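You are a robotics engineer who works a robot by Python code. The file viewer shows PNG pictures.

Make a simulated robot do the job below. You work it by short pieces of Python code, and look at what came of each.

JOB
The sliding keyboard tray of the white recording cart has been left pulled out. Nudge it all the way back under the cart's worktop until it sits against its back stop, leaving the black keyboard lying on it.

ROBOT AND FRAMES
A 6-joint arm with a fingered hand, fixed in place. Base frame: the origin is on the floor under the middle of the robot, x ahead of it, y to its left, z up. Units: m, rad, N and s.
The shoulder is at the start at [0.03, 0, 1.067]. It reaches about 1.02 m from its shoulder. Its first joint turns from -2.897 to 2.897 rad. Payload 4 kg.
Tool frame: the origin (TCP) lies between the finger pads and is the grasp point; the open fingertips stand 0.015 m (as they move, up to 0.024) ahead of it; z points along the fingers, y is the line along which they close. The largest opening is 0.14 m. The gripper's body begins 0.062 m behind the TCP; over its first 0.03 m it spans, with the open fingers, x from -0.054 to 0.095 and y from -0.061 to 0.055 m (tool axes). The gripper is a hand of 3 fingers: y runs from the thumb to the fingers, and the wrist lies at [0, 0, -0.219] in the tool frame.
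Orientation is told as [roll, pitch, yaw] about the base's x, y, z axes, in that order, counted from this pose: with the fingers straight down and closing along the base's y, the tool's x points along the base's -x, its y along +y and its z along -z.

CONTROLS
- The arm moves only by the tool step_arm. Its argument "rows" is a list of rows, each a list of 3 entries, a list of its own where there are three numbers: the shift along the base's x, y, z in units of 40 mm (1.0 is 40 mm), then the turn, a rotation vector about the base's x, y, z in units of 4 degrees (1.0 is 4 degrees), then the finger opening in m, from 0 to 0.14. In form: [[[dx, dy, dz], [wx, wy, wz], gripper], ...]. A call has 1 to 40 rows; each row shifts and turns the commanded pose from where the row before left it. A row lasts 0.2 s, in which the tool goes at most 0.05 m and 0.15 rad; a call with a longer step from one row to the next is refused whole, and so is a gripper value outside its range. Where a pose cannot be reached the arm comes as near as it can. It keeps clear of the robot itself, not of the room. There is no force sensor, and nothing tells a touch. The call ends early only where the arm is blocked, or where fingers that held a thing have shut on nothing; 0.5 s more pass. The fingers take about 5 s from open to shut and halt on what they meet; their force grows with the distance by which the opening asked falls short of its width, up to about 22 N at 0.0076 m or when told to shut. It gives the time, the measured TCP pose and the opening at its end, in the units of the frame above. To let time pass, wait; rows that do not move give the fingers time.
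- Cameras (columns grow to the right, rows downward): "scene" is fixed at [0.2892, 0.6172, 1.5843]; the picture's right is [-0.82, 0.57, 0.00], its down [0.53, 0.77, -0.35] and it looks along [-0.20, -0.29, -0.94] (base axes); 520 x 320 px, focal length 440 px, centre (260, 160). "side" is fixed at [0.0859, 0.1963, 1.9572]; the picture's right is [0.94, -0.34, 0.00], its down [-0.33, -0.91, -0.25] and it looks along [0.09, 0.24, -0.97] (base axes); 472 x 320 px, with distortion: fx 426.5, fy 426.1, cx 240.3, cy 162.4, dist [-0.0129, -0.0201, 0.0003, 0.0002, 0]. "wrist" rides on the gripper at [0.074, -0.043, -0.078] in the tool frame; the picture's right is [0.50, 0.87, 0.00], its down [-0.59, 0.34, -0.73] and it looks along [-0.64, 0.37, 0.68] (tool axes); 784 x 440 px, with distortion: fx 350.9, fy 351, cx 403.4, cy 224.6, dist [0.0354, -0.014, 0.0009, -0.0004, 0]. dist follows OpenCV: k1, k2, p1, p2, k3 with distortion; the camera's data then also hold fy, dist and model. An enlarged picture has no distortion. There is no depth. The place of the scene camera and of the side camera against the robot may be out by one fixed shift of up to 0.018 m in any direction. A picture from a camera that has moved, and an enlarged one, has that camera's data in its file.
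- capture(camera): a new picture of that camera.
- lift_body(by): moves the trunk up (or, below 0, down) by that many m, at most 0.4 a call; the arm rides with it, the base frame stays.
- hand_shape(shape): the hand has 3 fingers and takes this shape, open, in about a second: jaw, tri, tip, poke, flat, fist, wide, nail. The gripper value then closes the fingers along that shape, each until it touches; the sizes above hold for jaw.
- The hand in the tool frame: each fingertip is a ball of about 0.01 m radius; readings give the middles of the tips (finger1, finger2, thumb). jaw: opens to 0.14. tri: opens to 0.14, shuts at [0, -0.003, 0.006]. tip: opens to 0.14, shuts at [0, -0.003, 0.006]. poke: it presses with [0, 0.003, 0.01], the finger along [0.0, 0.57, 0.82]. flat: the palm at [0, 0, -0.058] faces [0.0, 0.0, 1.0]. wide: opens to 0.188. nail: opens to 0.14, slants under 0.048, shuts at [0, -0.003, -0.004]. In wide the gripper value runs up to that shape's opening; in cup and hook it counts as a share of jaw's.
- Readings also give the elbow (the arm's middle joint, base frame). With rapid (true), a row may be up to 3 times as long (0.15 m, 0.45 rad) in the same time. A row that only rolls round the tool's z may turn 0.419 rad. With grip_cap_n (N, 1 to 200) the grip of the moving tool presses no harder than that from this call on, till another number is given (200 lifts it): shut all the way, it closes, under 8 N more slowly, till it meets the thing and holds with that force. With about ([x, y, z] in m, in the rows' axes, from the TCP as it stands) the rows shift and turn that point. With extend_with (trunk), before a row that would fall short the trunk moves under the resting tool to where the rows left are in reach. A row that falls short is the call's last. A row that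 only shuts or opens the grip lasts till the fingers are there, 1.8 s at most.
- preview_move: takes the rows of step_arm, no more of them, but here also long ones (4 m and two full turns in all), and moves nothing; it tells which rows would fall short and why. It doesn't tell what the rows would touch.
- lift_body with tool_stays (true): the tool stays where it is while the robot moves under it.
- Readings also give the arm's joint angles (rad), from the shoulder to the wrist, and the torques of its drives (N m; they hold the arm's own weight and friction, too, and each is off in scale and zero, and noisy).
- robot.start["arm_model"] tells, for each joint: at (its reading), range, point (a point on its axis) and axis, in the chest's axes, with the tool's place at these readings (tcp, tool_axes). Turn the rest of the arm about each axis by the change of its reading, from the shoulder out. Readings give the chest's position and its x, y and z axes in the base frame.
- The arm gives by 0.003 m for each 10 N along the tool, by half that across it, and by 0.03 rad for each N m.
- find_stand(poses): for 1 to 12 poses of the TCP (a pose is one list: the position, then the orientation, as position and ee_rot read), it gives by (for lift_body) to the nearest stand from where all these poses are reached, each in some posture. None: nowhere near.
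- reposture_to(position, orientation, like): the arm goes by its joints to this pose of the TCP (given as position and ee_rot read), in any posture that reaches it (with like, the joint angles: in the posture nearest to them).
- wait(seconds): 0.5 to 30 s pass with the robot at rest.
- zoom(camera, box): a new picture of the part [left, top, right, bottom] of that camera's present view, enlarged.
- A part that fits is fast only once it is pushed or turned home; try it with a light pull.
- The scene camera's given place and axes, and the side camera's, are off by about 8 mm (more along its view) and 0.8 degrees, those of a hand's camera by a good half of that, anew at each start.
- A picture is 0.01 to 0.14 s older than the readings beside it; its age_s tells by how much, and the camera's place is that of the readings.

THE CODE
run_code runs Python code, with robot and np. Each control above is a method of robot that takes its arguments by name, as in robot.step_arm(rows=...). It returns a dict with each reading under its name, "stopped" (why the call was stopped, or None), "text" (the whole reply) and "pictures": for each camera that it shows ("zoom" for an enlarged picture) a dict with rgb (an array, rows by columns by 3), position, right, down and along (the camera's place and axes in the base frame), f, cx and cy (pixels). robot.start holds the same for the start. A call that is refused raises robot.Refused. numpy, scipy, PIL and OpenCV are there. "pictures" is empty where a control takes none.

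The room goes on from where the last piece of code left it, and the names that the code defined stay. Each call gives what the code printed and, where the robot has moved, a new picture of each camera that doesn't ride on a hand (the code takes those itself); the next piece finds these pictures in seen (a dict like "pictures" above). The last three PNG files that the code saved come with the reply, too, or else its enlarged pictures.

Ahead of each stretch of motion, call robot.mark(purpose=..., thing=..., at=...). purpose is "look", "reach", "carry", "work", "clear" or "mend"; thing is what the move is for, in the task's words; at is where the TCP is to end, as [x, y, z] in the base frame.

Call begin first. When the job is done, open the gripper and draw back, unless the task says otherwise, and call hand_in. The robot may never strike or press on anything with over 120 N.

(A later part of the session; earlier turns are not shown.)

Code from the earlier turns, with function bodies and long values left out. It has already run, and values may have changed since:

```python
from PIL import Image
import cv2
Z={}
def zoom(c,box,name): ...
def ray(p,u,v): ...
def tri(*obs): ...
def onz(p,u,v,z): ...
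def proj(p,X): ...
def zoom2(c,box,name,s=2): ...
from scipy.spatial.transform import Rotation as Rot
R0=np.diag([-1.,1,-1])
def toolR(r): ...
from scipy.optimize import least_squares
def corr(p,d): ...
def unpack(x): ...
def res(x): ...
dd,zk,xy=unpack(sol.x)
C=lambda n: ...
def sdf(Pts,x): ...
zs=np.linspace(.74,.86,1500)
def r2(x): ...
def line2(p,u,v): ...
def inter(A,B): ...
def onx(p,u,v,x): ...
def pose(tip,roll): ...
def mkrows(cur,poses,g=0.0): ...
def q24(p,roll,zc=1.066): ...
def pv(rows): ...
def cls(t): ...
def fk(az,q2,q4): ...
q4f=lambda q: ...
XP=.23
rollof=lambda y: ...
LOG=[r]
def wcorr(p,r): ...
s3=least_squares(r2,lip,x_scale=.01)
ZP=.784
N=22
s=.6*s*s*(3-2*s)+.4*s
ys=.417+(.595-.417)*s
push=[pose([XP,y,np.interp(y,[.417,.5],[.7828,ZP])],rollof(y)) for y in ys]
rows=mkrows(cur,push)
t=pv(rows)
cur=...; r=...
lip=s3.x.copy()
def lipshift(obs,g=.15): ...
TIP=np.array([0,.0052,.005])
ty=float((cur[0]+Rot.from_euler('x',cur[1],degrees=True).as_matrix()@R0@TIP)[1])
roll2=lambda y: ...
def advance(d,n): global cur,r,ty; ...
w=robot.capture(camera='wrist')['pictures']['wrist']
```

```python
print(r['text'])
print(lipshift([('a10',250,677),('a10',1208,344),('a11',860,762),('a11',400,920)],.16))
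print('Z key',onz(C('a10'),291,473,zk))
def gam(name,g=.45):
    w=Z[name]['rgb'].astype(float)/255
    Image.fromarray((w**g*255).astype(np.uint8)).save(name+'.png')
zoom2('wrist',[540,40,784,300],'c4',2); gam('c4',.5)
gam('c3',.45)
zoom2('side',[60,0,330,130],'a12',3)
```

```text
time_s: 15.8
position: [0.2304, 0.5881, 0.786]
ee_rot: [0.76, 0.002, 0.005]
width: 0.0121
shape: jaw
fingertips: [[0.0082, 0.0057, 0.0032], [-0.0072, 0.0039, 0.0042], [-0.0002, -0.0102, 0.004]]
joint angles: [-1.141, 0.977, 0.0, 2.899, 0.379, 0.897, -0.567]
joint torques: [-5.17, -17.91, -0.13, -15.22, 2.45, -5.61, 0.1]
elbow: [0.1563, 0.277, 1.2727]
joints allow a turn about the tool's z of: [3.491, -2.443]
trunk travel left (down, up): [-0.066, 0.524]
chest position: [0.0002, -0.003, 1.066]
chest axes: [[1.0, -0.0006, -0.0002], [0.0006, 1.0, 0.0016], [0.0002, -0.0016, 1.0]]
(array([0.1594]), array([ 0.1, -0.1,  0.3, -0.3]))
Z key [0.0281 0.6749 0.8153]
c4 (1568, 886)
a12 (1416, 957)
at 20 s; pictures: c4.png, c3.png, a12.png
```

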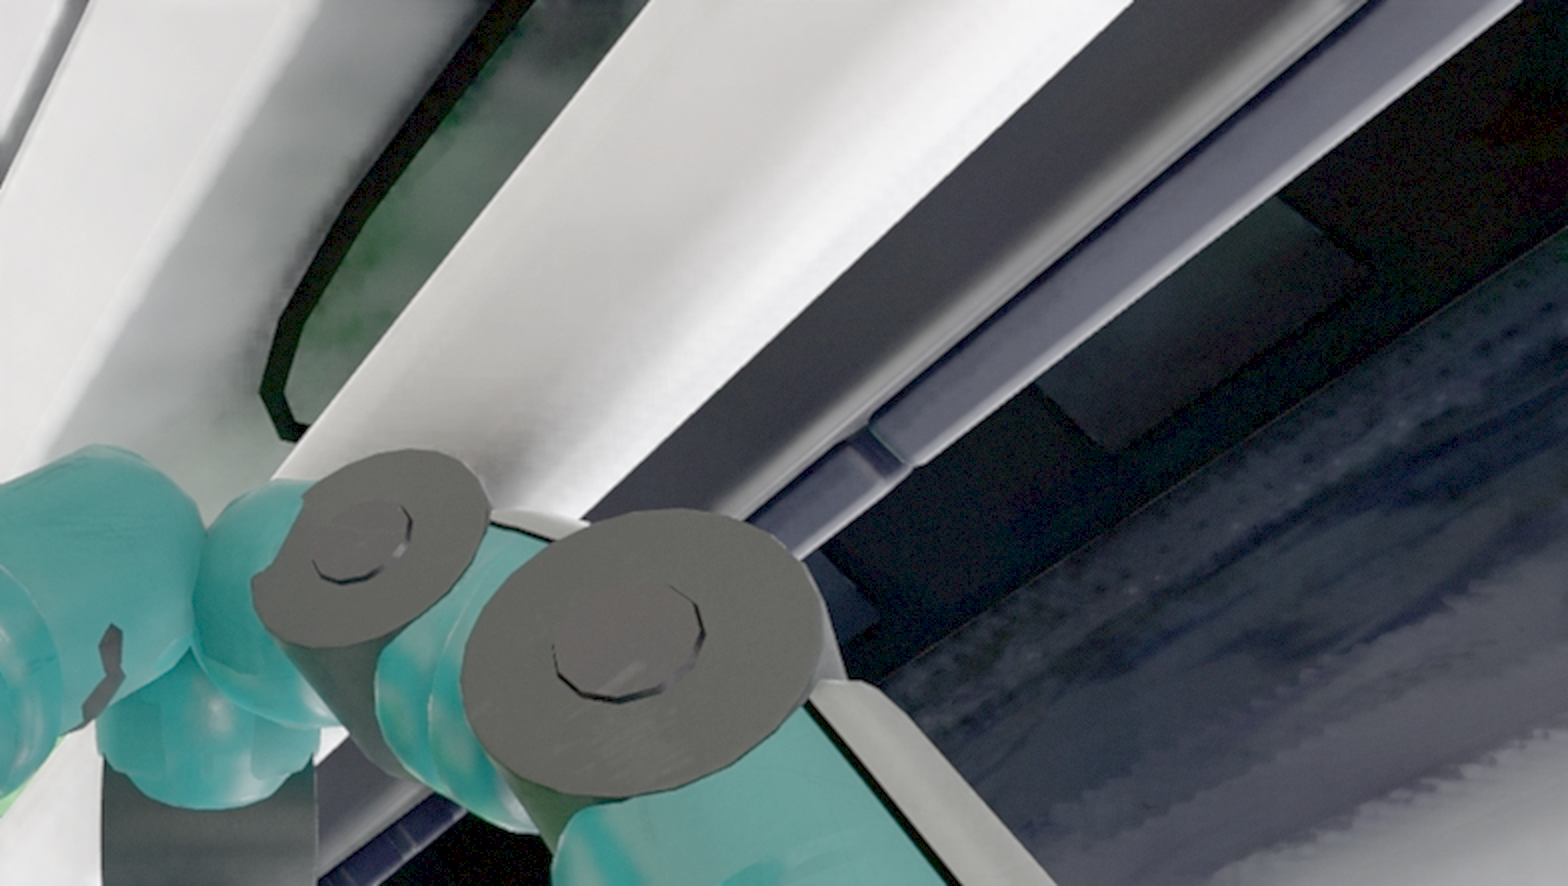

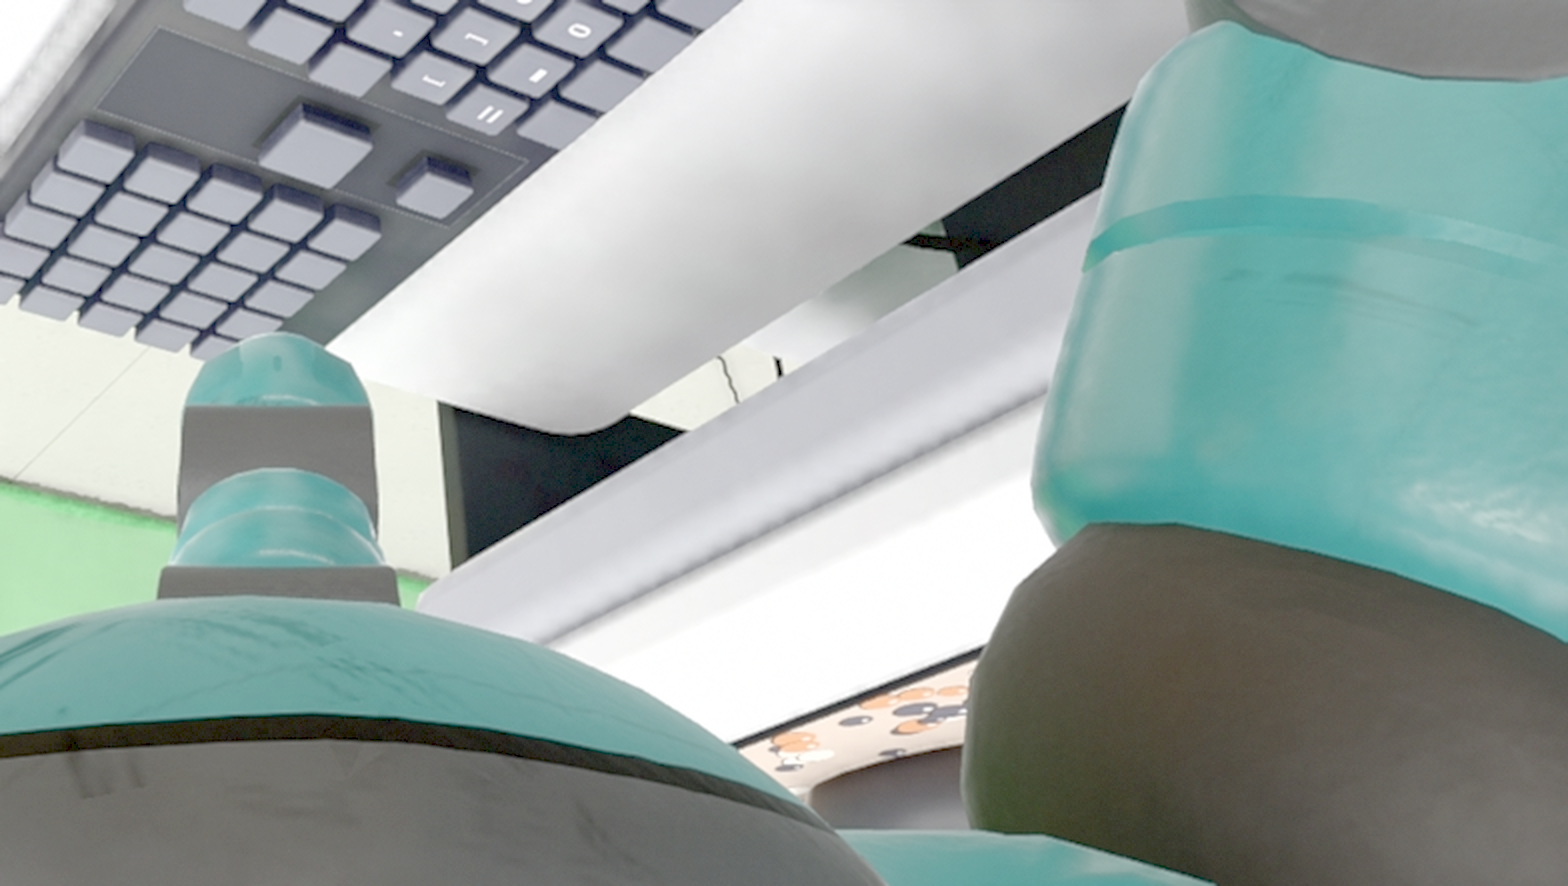

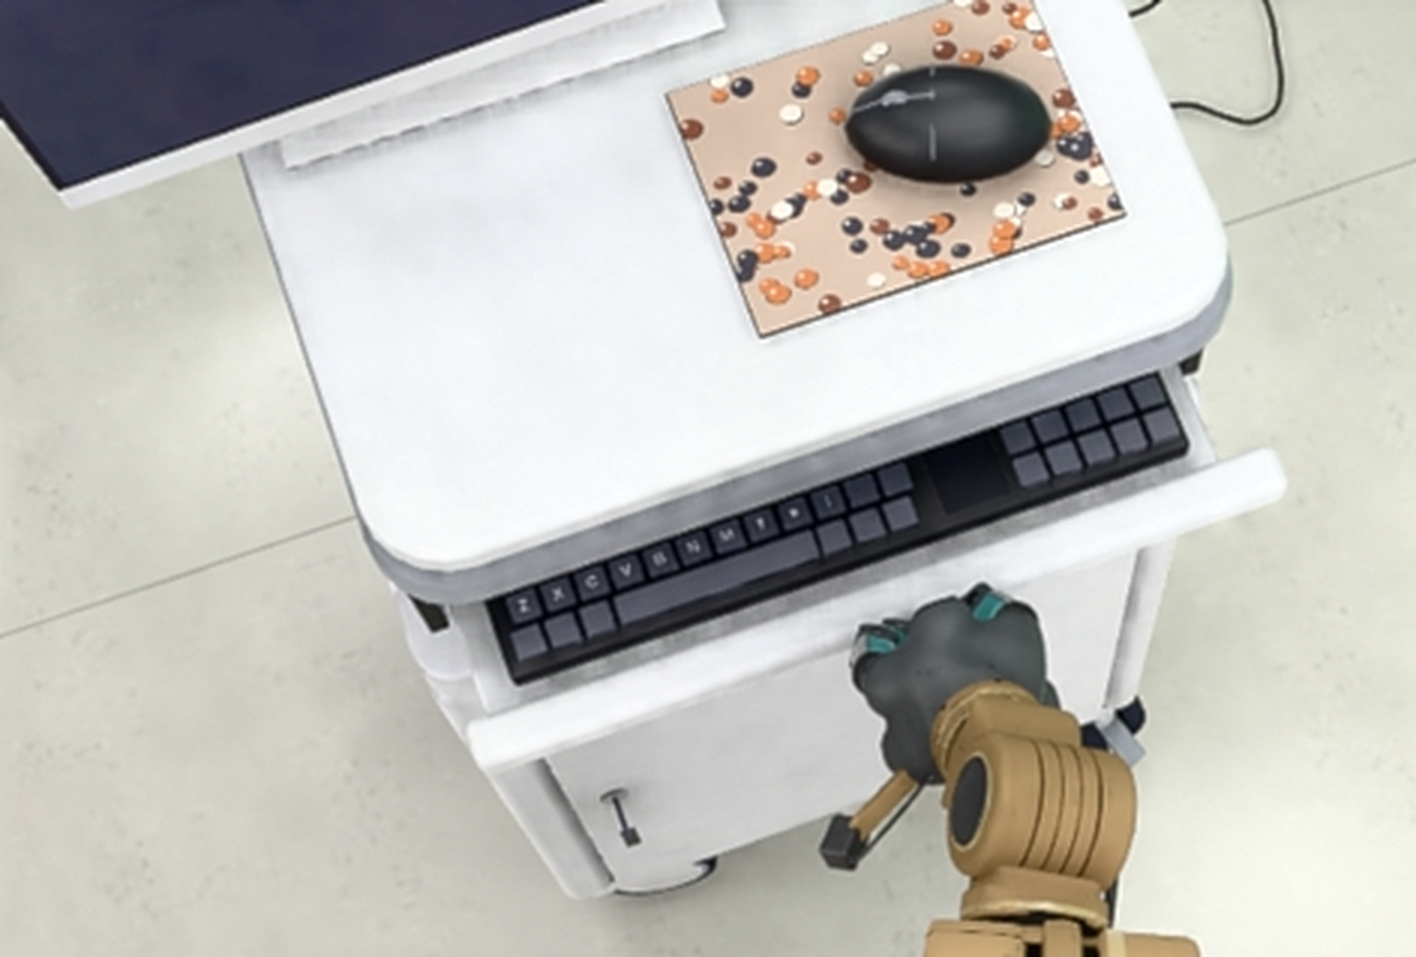

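```python
c4=wcorr(Z['c4'],r)
print(c4['position'])
for z in [.870,.874,.878]:
    print(z,onz(c4,890,683,z),onz(c4,1560,228,z))
def ony(p,u,v,y):
    o,d=ray(p,u,v); return (o+d*(y-o[1])/d[1]).round(4)
for y in [.88,.92,.96,1.0]:
    print(y,[ony(c4,*uv,y) for uv in [(1372,268),(1113,452),(880,620)]],ony(C('c3'),942,220,y),ony(C('c3'),958,268,y),ony(C('c3'),1125,103,y))
w2=wcorr(Z['cW2'],LOG[1]); w3=wcorr(Z['cW3'],r)
print('white/grey check',inter((w3,1530/2,772/2),(C('a4'),1100,367)))
print('cab top edge',inter((w3,830/2,155/2),(C('a9'),680,478)))
print('monitor foot',onz(C('a12'),290,168,.927),onz(C('a12'),722,28,.927))
```

```text
[0.15690357 0.50512733 0.81102136]
0.87 [0.314  0.9563 0.87  ] [0.118  0.9856 0.87  ]
0.874 [0.3247 0.9869 0.874 ] [0.1153 1.0182 0.874 ]
0.878 [0.3353 1.0175 0.878 ] [0.1127 1.0508 0.878 ]
0.88 [array([0.15  , 0.88  , 0.8424]), array([0.2084, 0.88  , 0.843 ]), array([0.2773, 0.88  , 0.8442])] [0.3139 0.88   0.7073] [0.3144 0.88   0.7303] [0.2241 0.88   0.7058]
0.92 [array([0.1493, 0.92  , 0.8458]), array([0.2139, 0.92  , 0.8464]), array([0.2901, 0.92  , 0.8478])] [0.3389 0.92   0.6796] [0.3395 0.92   0.7044] [0.242 0.92  0.678]
0.96 [array([0.1485, 0.96  , 0.8491]), array([0.2194, 0.96  , 0.8498]), array([0.3029, 0.96  , 0.8513])] [0.3639 0.96   0.6519] [0.3646 0.96   0.6785] [0.26   0.96   0.6502]
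1.0 [array([0.1478, 1.    , 0.8525]), array([0.2248, 1.    , 0.8532]), array([0.3158, 1.    , 0.8548])] [0.389  1.     0.6242] [0.3896 1.     0.6526] [0.278  1.     0.6223]
white/grey check [0.6664 0.9021]
cab top edge [0.6983 0.6884]
monitor foot [-0.0066  0.8953  0.927 ] [0.227  0.8971 0.927 ]
at 20 s; pictures: none, as the robot has not moved
```

```python
def interxz(A,B):
    (o1,d1),(o2,d2)=ray(*A),ray(*B); t=np.linalg.solve(np.c_[d1[[0,2]],-d2[[0,2]]],(o2-o1)[[0,2]]); return (o1+t[0]*d1).round(4),(o2+t[1]*d2).round(4)
def interxy(A,B):
    (o1,d1),(o2,d2)=ray(*A),ray(*B); t=np.linalg.solve(np.c_[d1[:2],-d2[:2]],(o2-o1)[:2]); return (o1+t[0]*d1).round(4),(o2+t[1]*d2).round(4)
print('rim',interxz((c4,298,436),(C('c3'),925,242)))
print('cab right edge',interxz((C('a11'),598,385),(C('c3'),770,352)))
for uv in [(880,620),(1113,452),(820,550)]:
    print('col edge',uv,interxy((c4,*uv),(C('c3'),950,245)))
print('tray back edge',[onz(C('c3'),*uv,.791) for uv in [(640,408),(800,310),(942,217),(1125,103)]])
def stack(box,name,n=6,g=.5,gain=1):
    acc=0
    for i in range(n):
        p=robot.zoom(camera='wrist',box=box)['pictures']['zoom']; acc=acc+p['rgb'].astype(float)
    a=cv2.GaussianBlur(acc/n/255,(0,0),1.2)
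    im=Image.fromarray((np.clip(a*gain,0,1)**g*255).astype(np.uint8)); im=im.resize((im.width*2,im.height*2),Image.LANCZOS); im.save(name+'.png')
    q=dict(p);q['f']*=2;q['cx']*=2;q['cy']*=2;Z[name]=q
stack([560,60,784,270],'c5',n=3,gain=5,g=.7)
zoom2('wrist',[400,0,620,180],'c6',2);gam('c6',.5)
```

```text
rim (array([0.336 , 0.8014, 0.7003]), array([0.336 , 0.8972, 0.7003]))
cab right edge (array([0.4541, 0.7222, 0.6905]), array([0.4541, 0.9222, 0.6905]))
col edge (880, 620) (array([0.2383, 0.7588, 0.8335]), array([0.2383, 0.7588, 0.8004]))
col edge (1113, 452) (array([0.1787, 0.6635, 0.8245]), array([0.1787, 0.6635, 0.8642]))
col edge (820, 550) (array([0.2363, 0.7555, 0.8162]), array([0.2363, 0.7555, 0.8026]))
tray back edge [array([0.3866, 0.7599, 0.791 ]), array([0.3022, 0.7603, 0.791 ]), array([0.237 , 0.7578, 0.791 ]), array([0.1689, 0.7575, 0.791 ])]
c6 (1568, 886)
at 23 s; pictures: c5.png, c6.png
```

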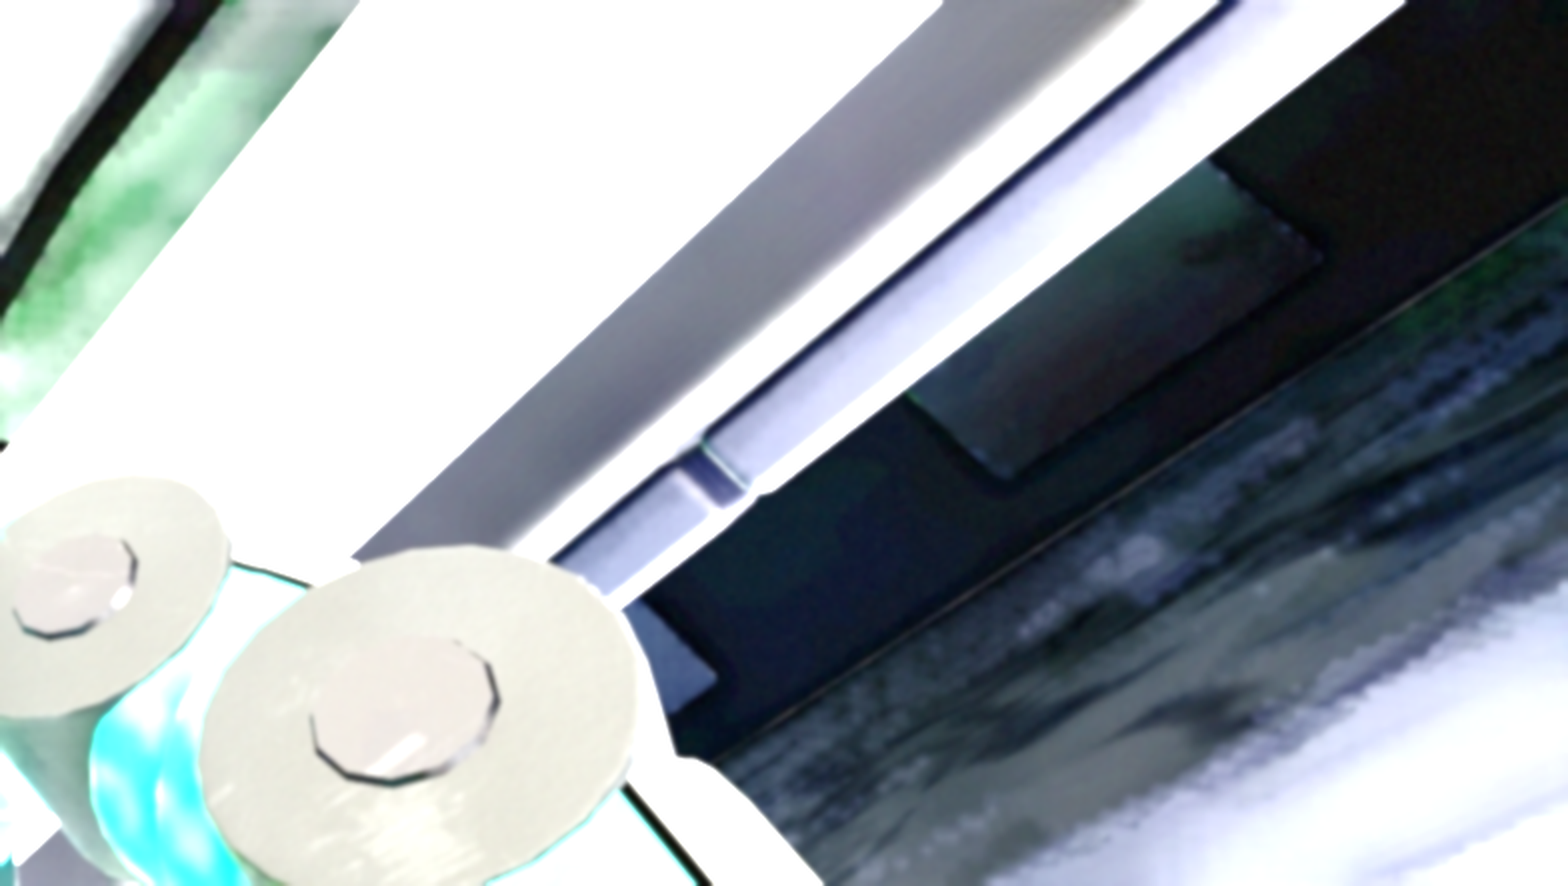

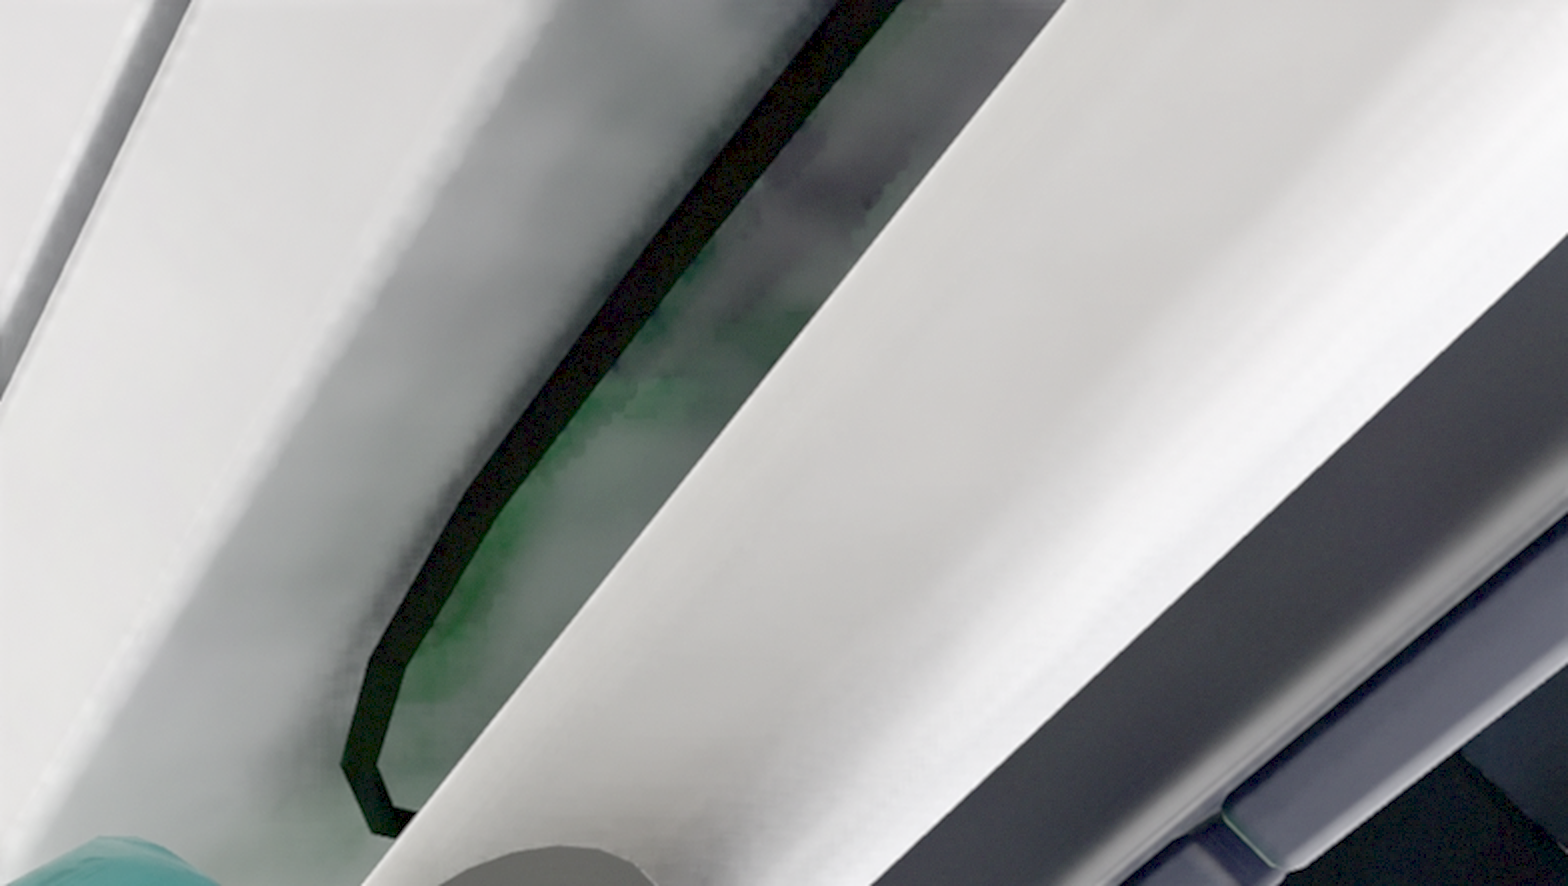

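```python
zoom2('side',[270,50,320,105],'a13',3)
def shift(A,B,box):
    l,t,rr,b=box
    f=lambda n: cv2.cvtColor(Z[n]['rgb'],cv2.COLOR_RGB2GRAY).astype(np.float32)
    T=f(A)[t:b,l:rr]; m=cv2.matchTemplate(f(B),T,cv2.TM_CCOEFF_NORMED); _,v,_,loc=cv2.minMaxLoc(m); return loc[0]-l,loc[1]-t,round(v,3)
print('tray creep px',shift('a11','a13',(330,470,600,640)),'last step',shift('a8','a11',(330,490,600,660)))
zoom2('side',[115,65,215,135],'a14',3)
print('cart px',shift('a4','a14',(150,400,480,660)))
# force from the wrist torques
q=r['joint angles']; az=-q[0]; rad=np.array([np.cos(az),np.sin(az),0]); Rt=toolR(r)
ax6=np.cross(rad,Rt[:,2]); ax6/=np.linalg.norm(ax6); arm=Rt@np.array([0,.005,.224])
print('Fy from j6',r['joint torques'][5]/(np.cross(arm,[0,1,0])@ax6),'j5',r['joint torques'][4]/(np.cross(arm,[0,1,0])@rad),'j1',r['joint torques'][0]/-.2)
```

```text
a13 (1416, 957)
tray creep px (0, 0, 0.999) last step (-8, -18, 0.998)
a14 (1416, 957)
cart px (0, 0, 0.998)
Fy from j6 41.72710790941683 j5 36.99844777493849 j1 25.849999999999998
at 25 s; pictures: a13.png, a14.png
```

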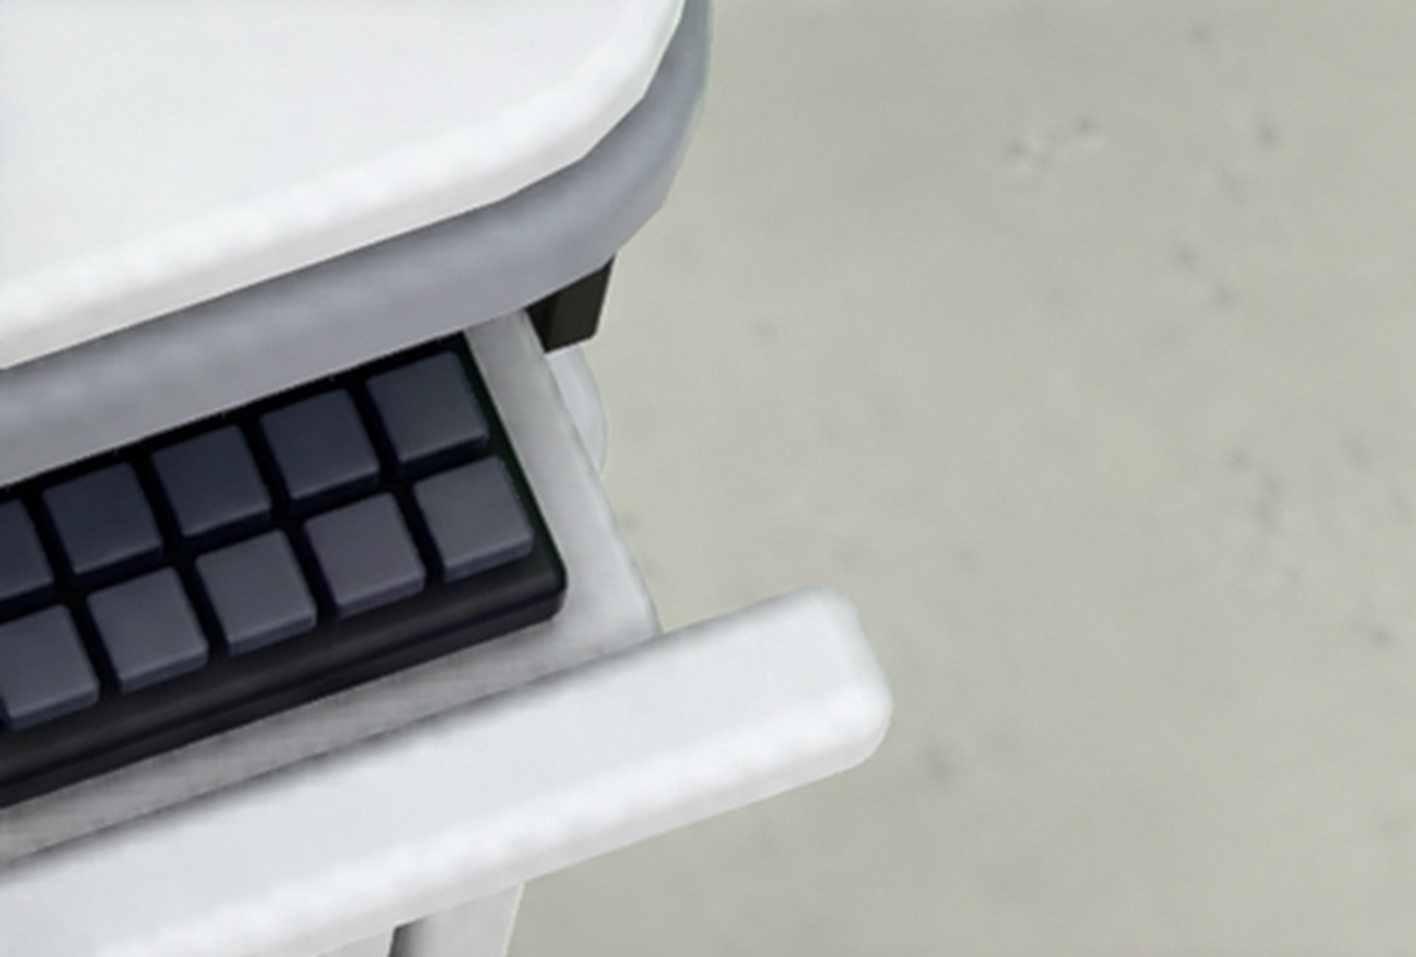

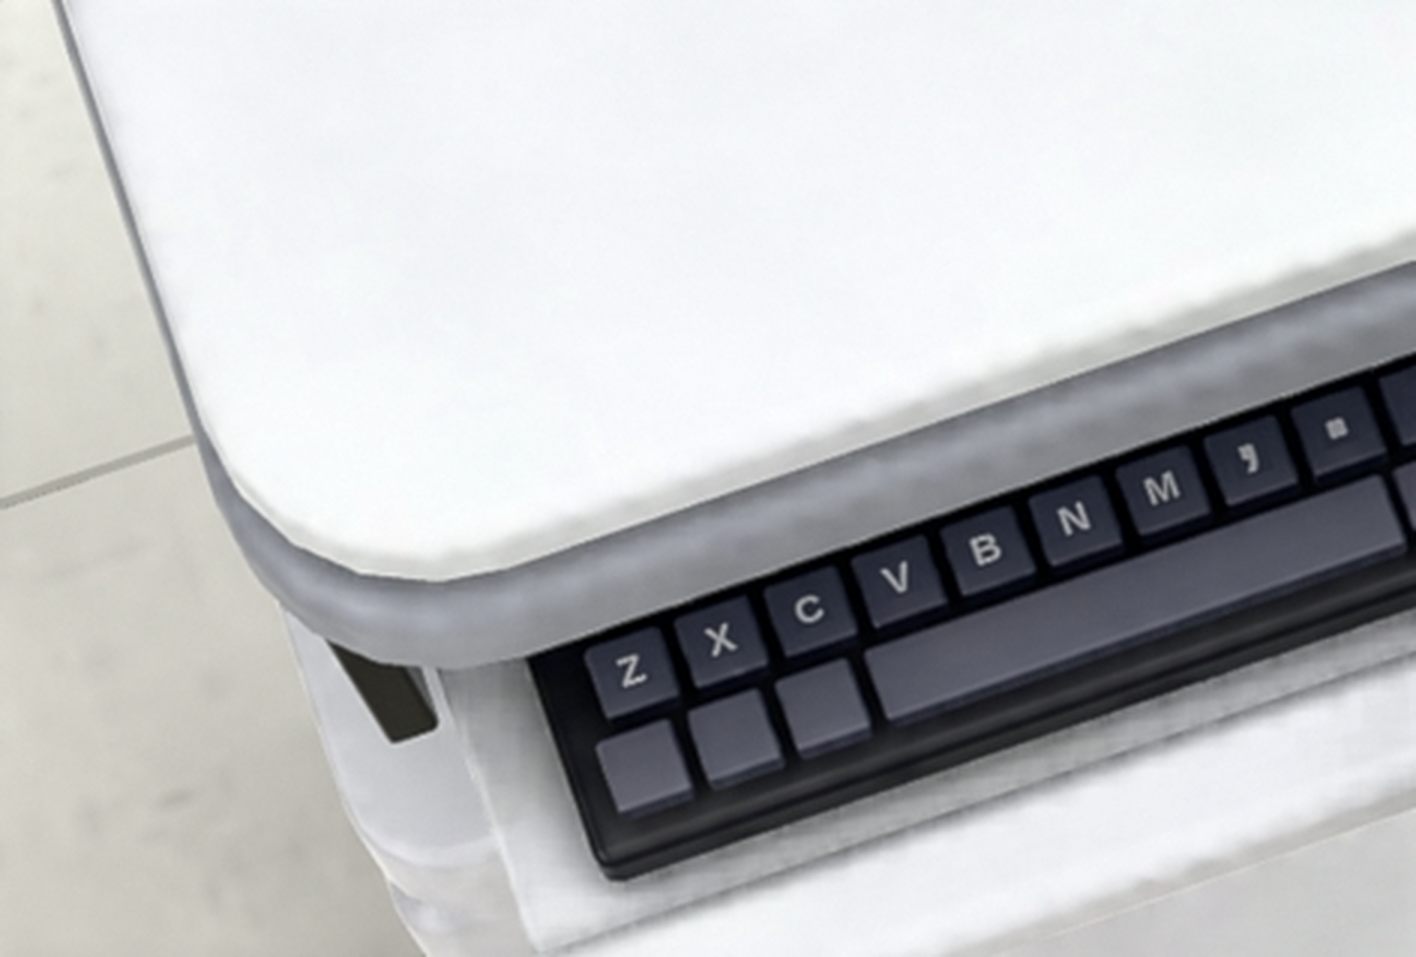

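```python
pe=np.array([XP,.475,.812]); ae=22.
N=20; s=np.arange(1,N+1)/N; s=.6*s*s*(3-2*s)+.4*s
back=[]
for t in s:
    p=cur[0]+(pe-cur[0])*t; p[2]=cur[0][2]+(pe[2]-cur[0][2])*t**1.6
    back.append((p,cur[1]+(ae-cur[1])*t))
rows=mkrows(cur,back,g=.14)
for k in range(4): rows[k][2]=0.0
t=pv(rows); print(t)
if t.startswith('every'):
    robot.mark(purpose='clear',thing='keyboard tray',at=[float(v) for v in pe])
    r=robot.step_arm(rows=rows); print(r['text']); cur=back[-1]; LOG.append(r)
    zoom2('side',[270,50,320,105],'a15',3)
    print('tray after release px',shift('a11','a15',(330,470,600,640)),shift('a11','a15',(700,560,930,800)))
    zoom2('side',[60,0,330,170],'a16',3)
    w=robot.capture(camera='wrist')['pictures']['wrist']; Z['cW4']=w
    Image.fromarray(((w['rgb']/255)**.55*255).astype(np.uint8)).resize((1568,880),Image.LANCZOS).save('w4.png')
```

```text
every row is in reach
time_s: 31.7
position: [0.2305, 0.4758, 0.813]
ee_rot: [0.389, 0.001, 0.001]
width: 0.1398
shape: jaw
fingertips: [[0.07, 0.0408, 0.0049], [-0.0704, 0.0409, 0.0052], [0.0005, -0.0818, 0.0048]]
joint angles: [-1.1, 0.731, 0.0, 2.848, 0.185, 1.225, -0.506]
joint torques: [0.03, -18.15, 0.05, -5.87, 0.24, -0.23, 0.03]
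elbow: [0.1386, 0.2161, 1.3379]
joints allow a turn about the tool's z of: [3.491, -2.443]
trunk travel left (down, up): [-0.066, 0.524]
chest position: [-0.0001, 0.001, 1.0667]
chest axes: [[1.0, 0.0, 0.0], [0.0, 1.0, -0.0002], [0.0, 0.0002, 1.0]]
a15 (1416, 957)
tray after release px (0, 0, 0.999) (-1, 0, 0.993)
a16 (1416, 957)
at 32 s; pictures: scene, side, a15.png, a16.png, w4.png
```

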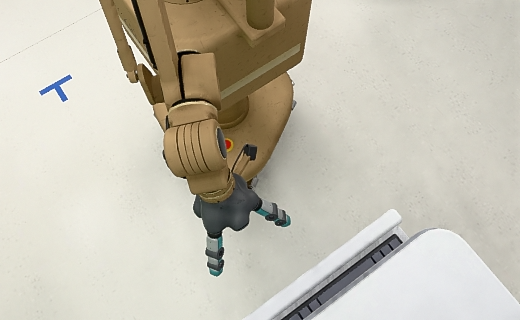

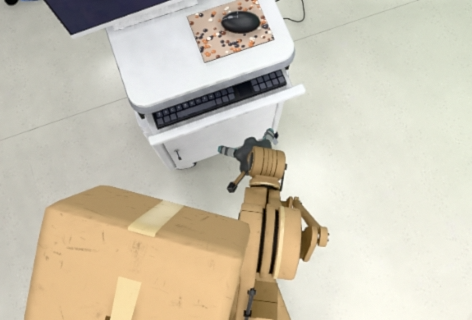

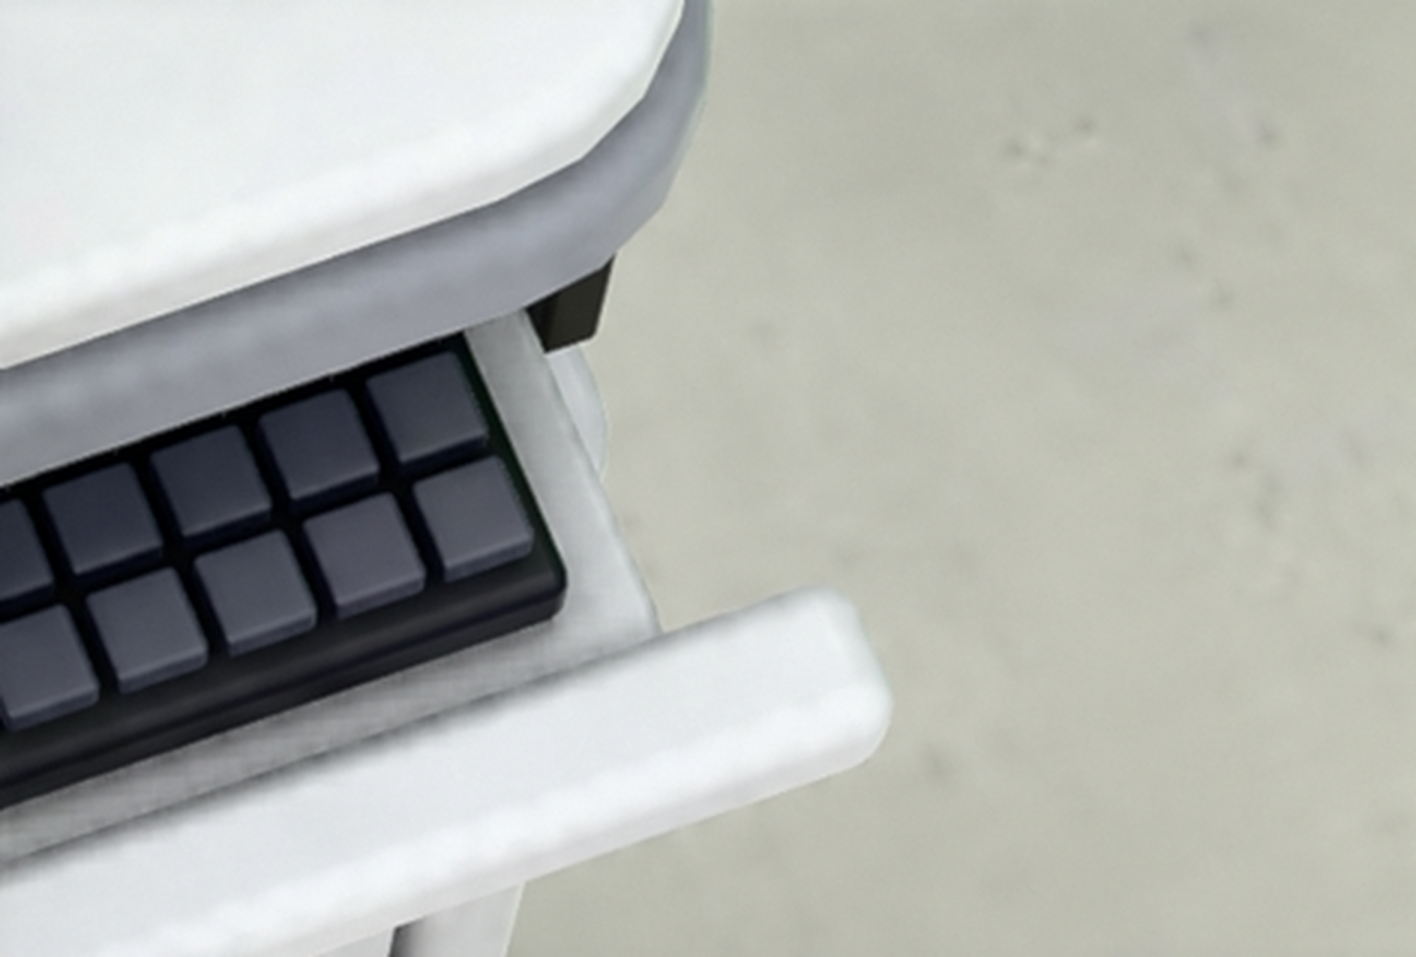

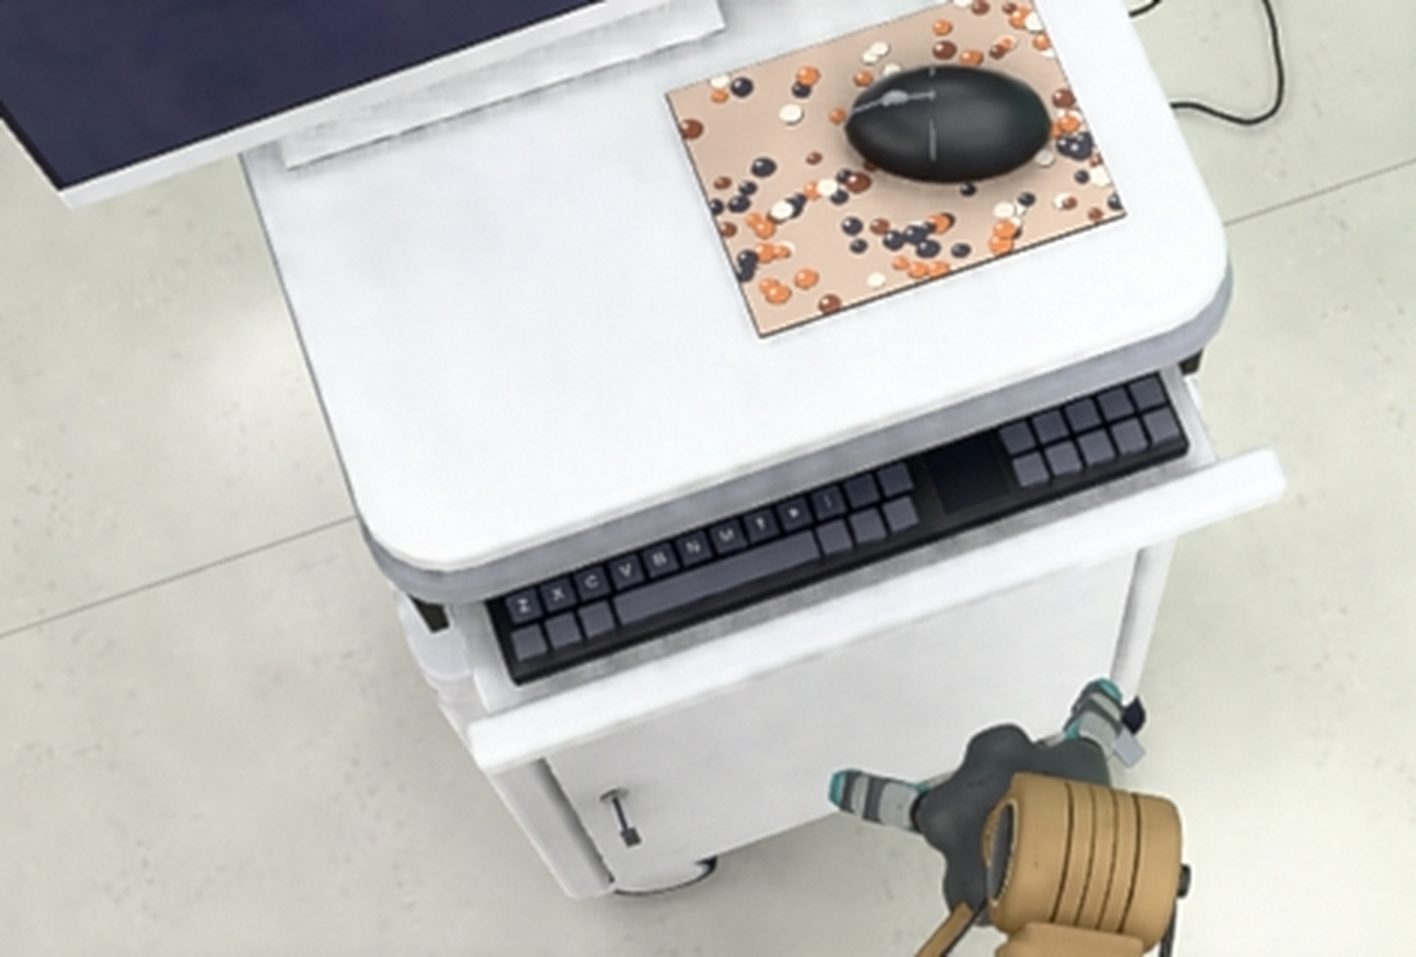

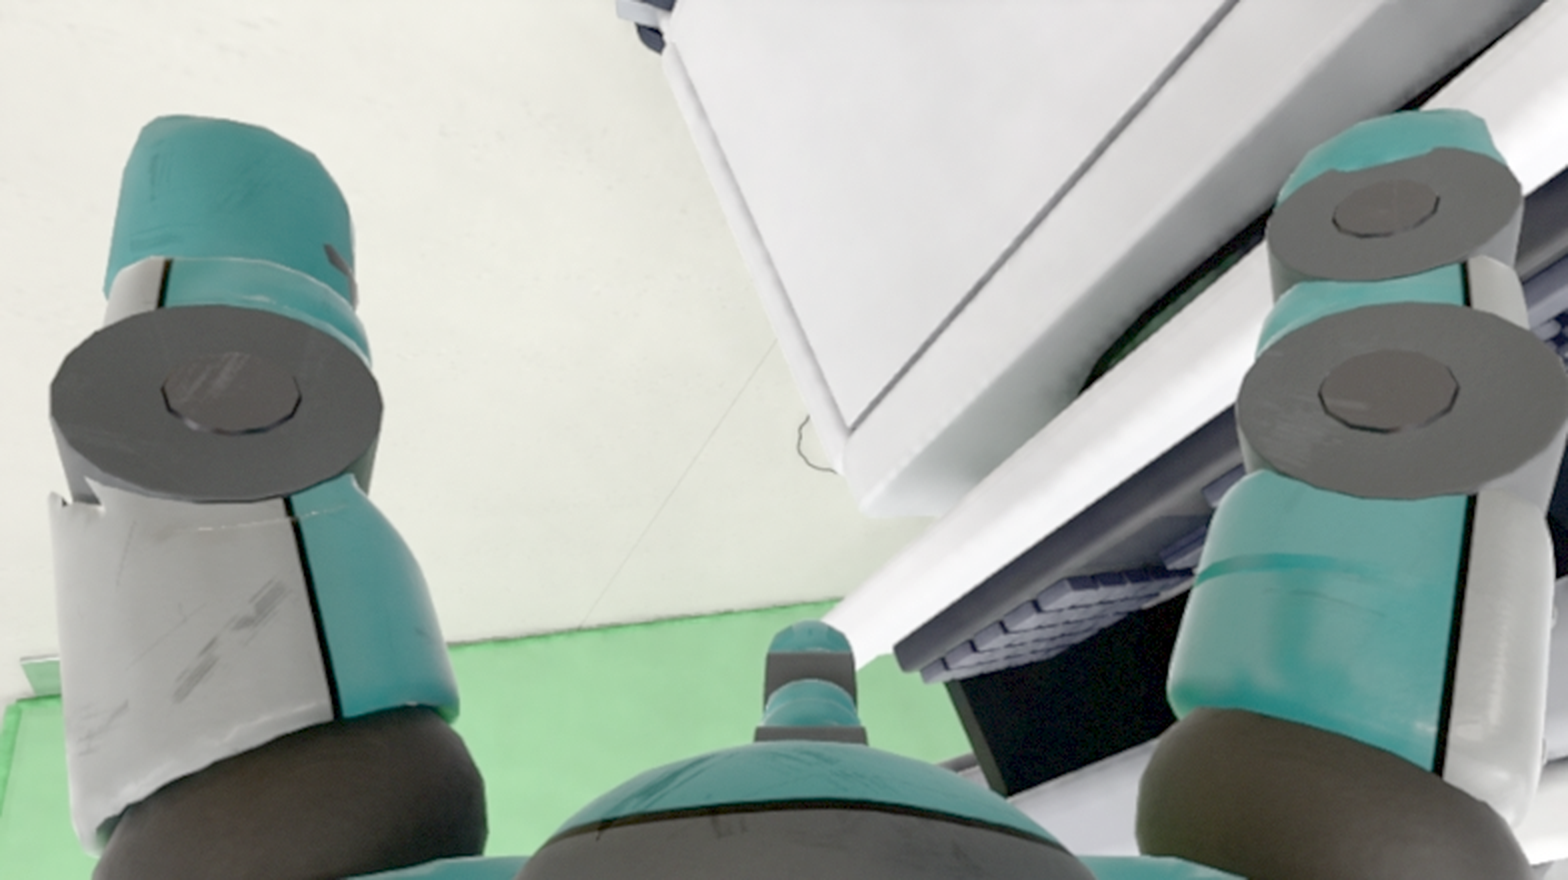

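```python
stack([460,260,620,410],'c7',n=3,gain=4,g=.6)
zoom2('wrist',[400,90,660,280],'c8',2)
w4=wcorr(Z['cW4'],r); print(w4['position'])
print('cab top front edge',inter((w4,1100/2,258/2),(C('a9'),680,478)))
print('cab right edge',interxz((w4,910/2,517/2),(C('a11'),598,385)))
print('cable corner',tri((w4,1085/2,388/2),(c4,272,395)))
c7=wcorr(Z['c7'],r)
for y in [.917,.985]: print(y,proj(c7,[[.425,y,.80],[.425,y,.87]]))
```

```text
c8 (1568, 886)
[0.15520729 0.40543042 0.86805998]
cab top front edge [0.6995 0.6855]
cab right edge (array([0.4534, 0.7533, 0.6929]), array([0.4534, 0.7212, 0.6929]))
cable corner (array([0.2941, 0.7347, 0.7133]), [0.0005, 0.0005])
0.917 [[1007.48780822  295.20940232]
 [1182.2650949   580.22497732]]
0.985 [[1138.03904521  267.82772812]
 [1307.68977486  528.59580814]]
at 32 s; pictures: c7.png, c8.png
```

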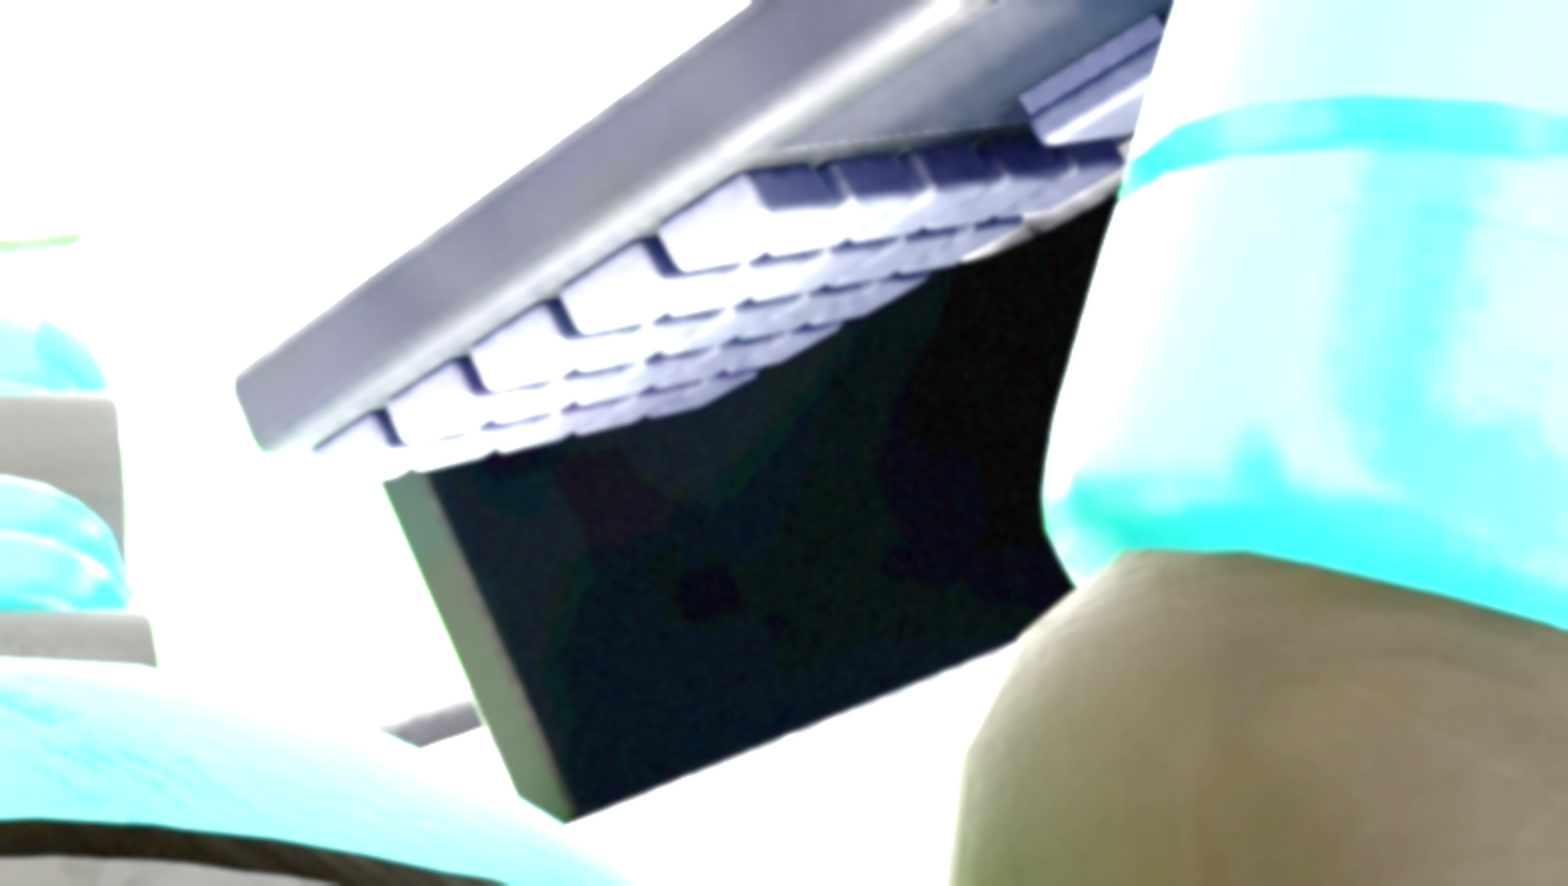

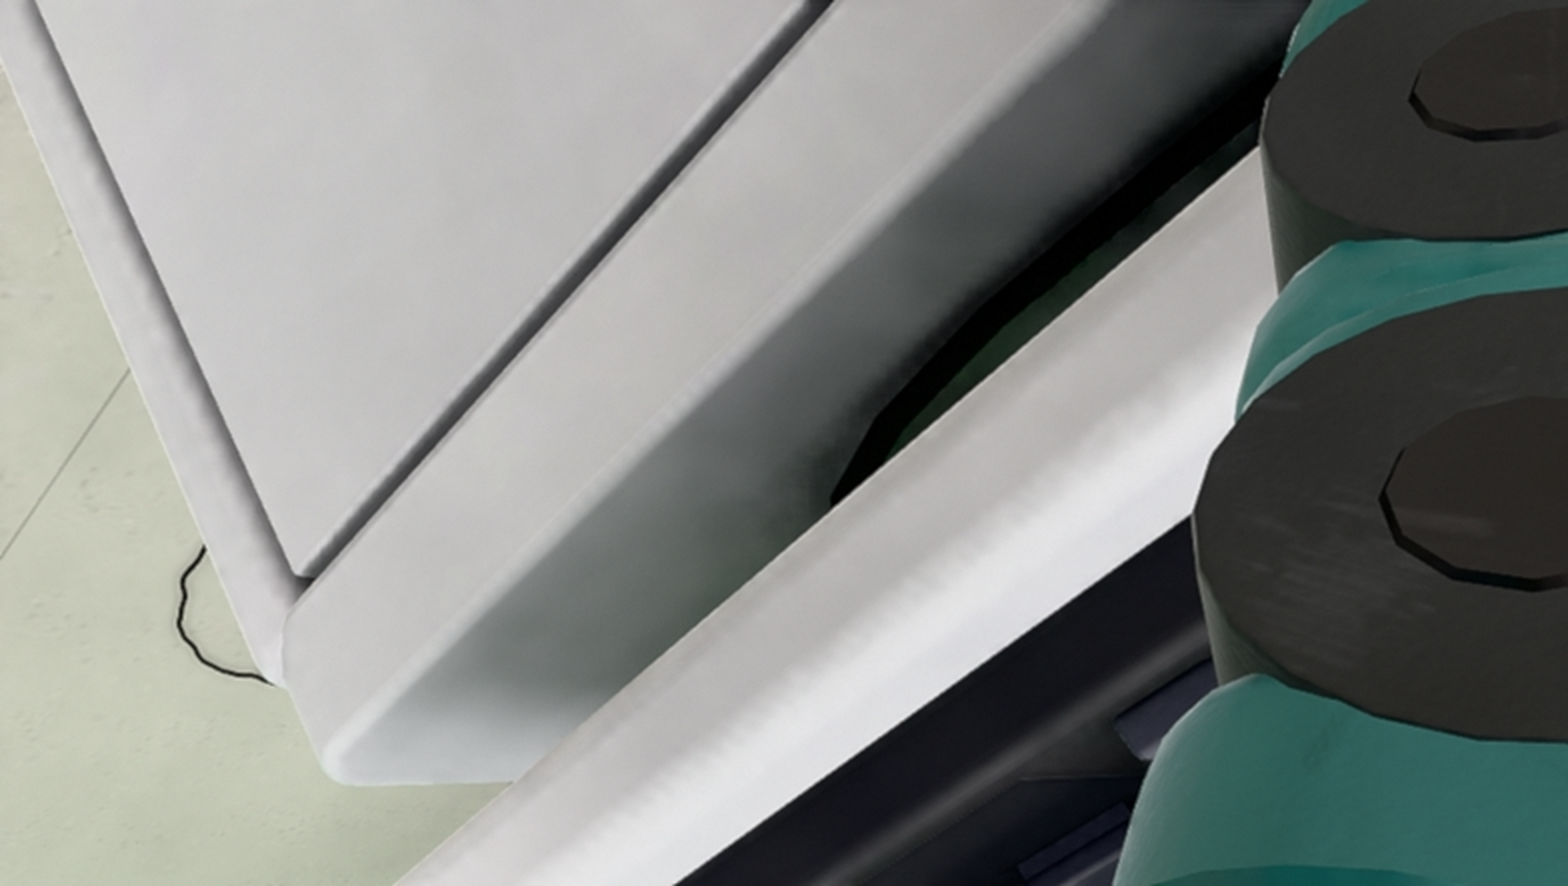

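Request:
hand_in()

```text
Handed in.
```

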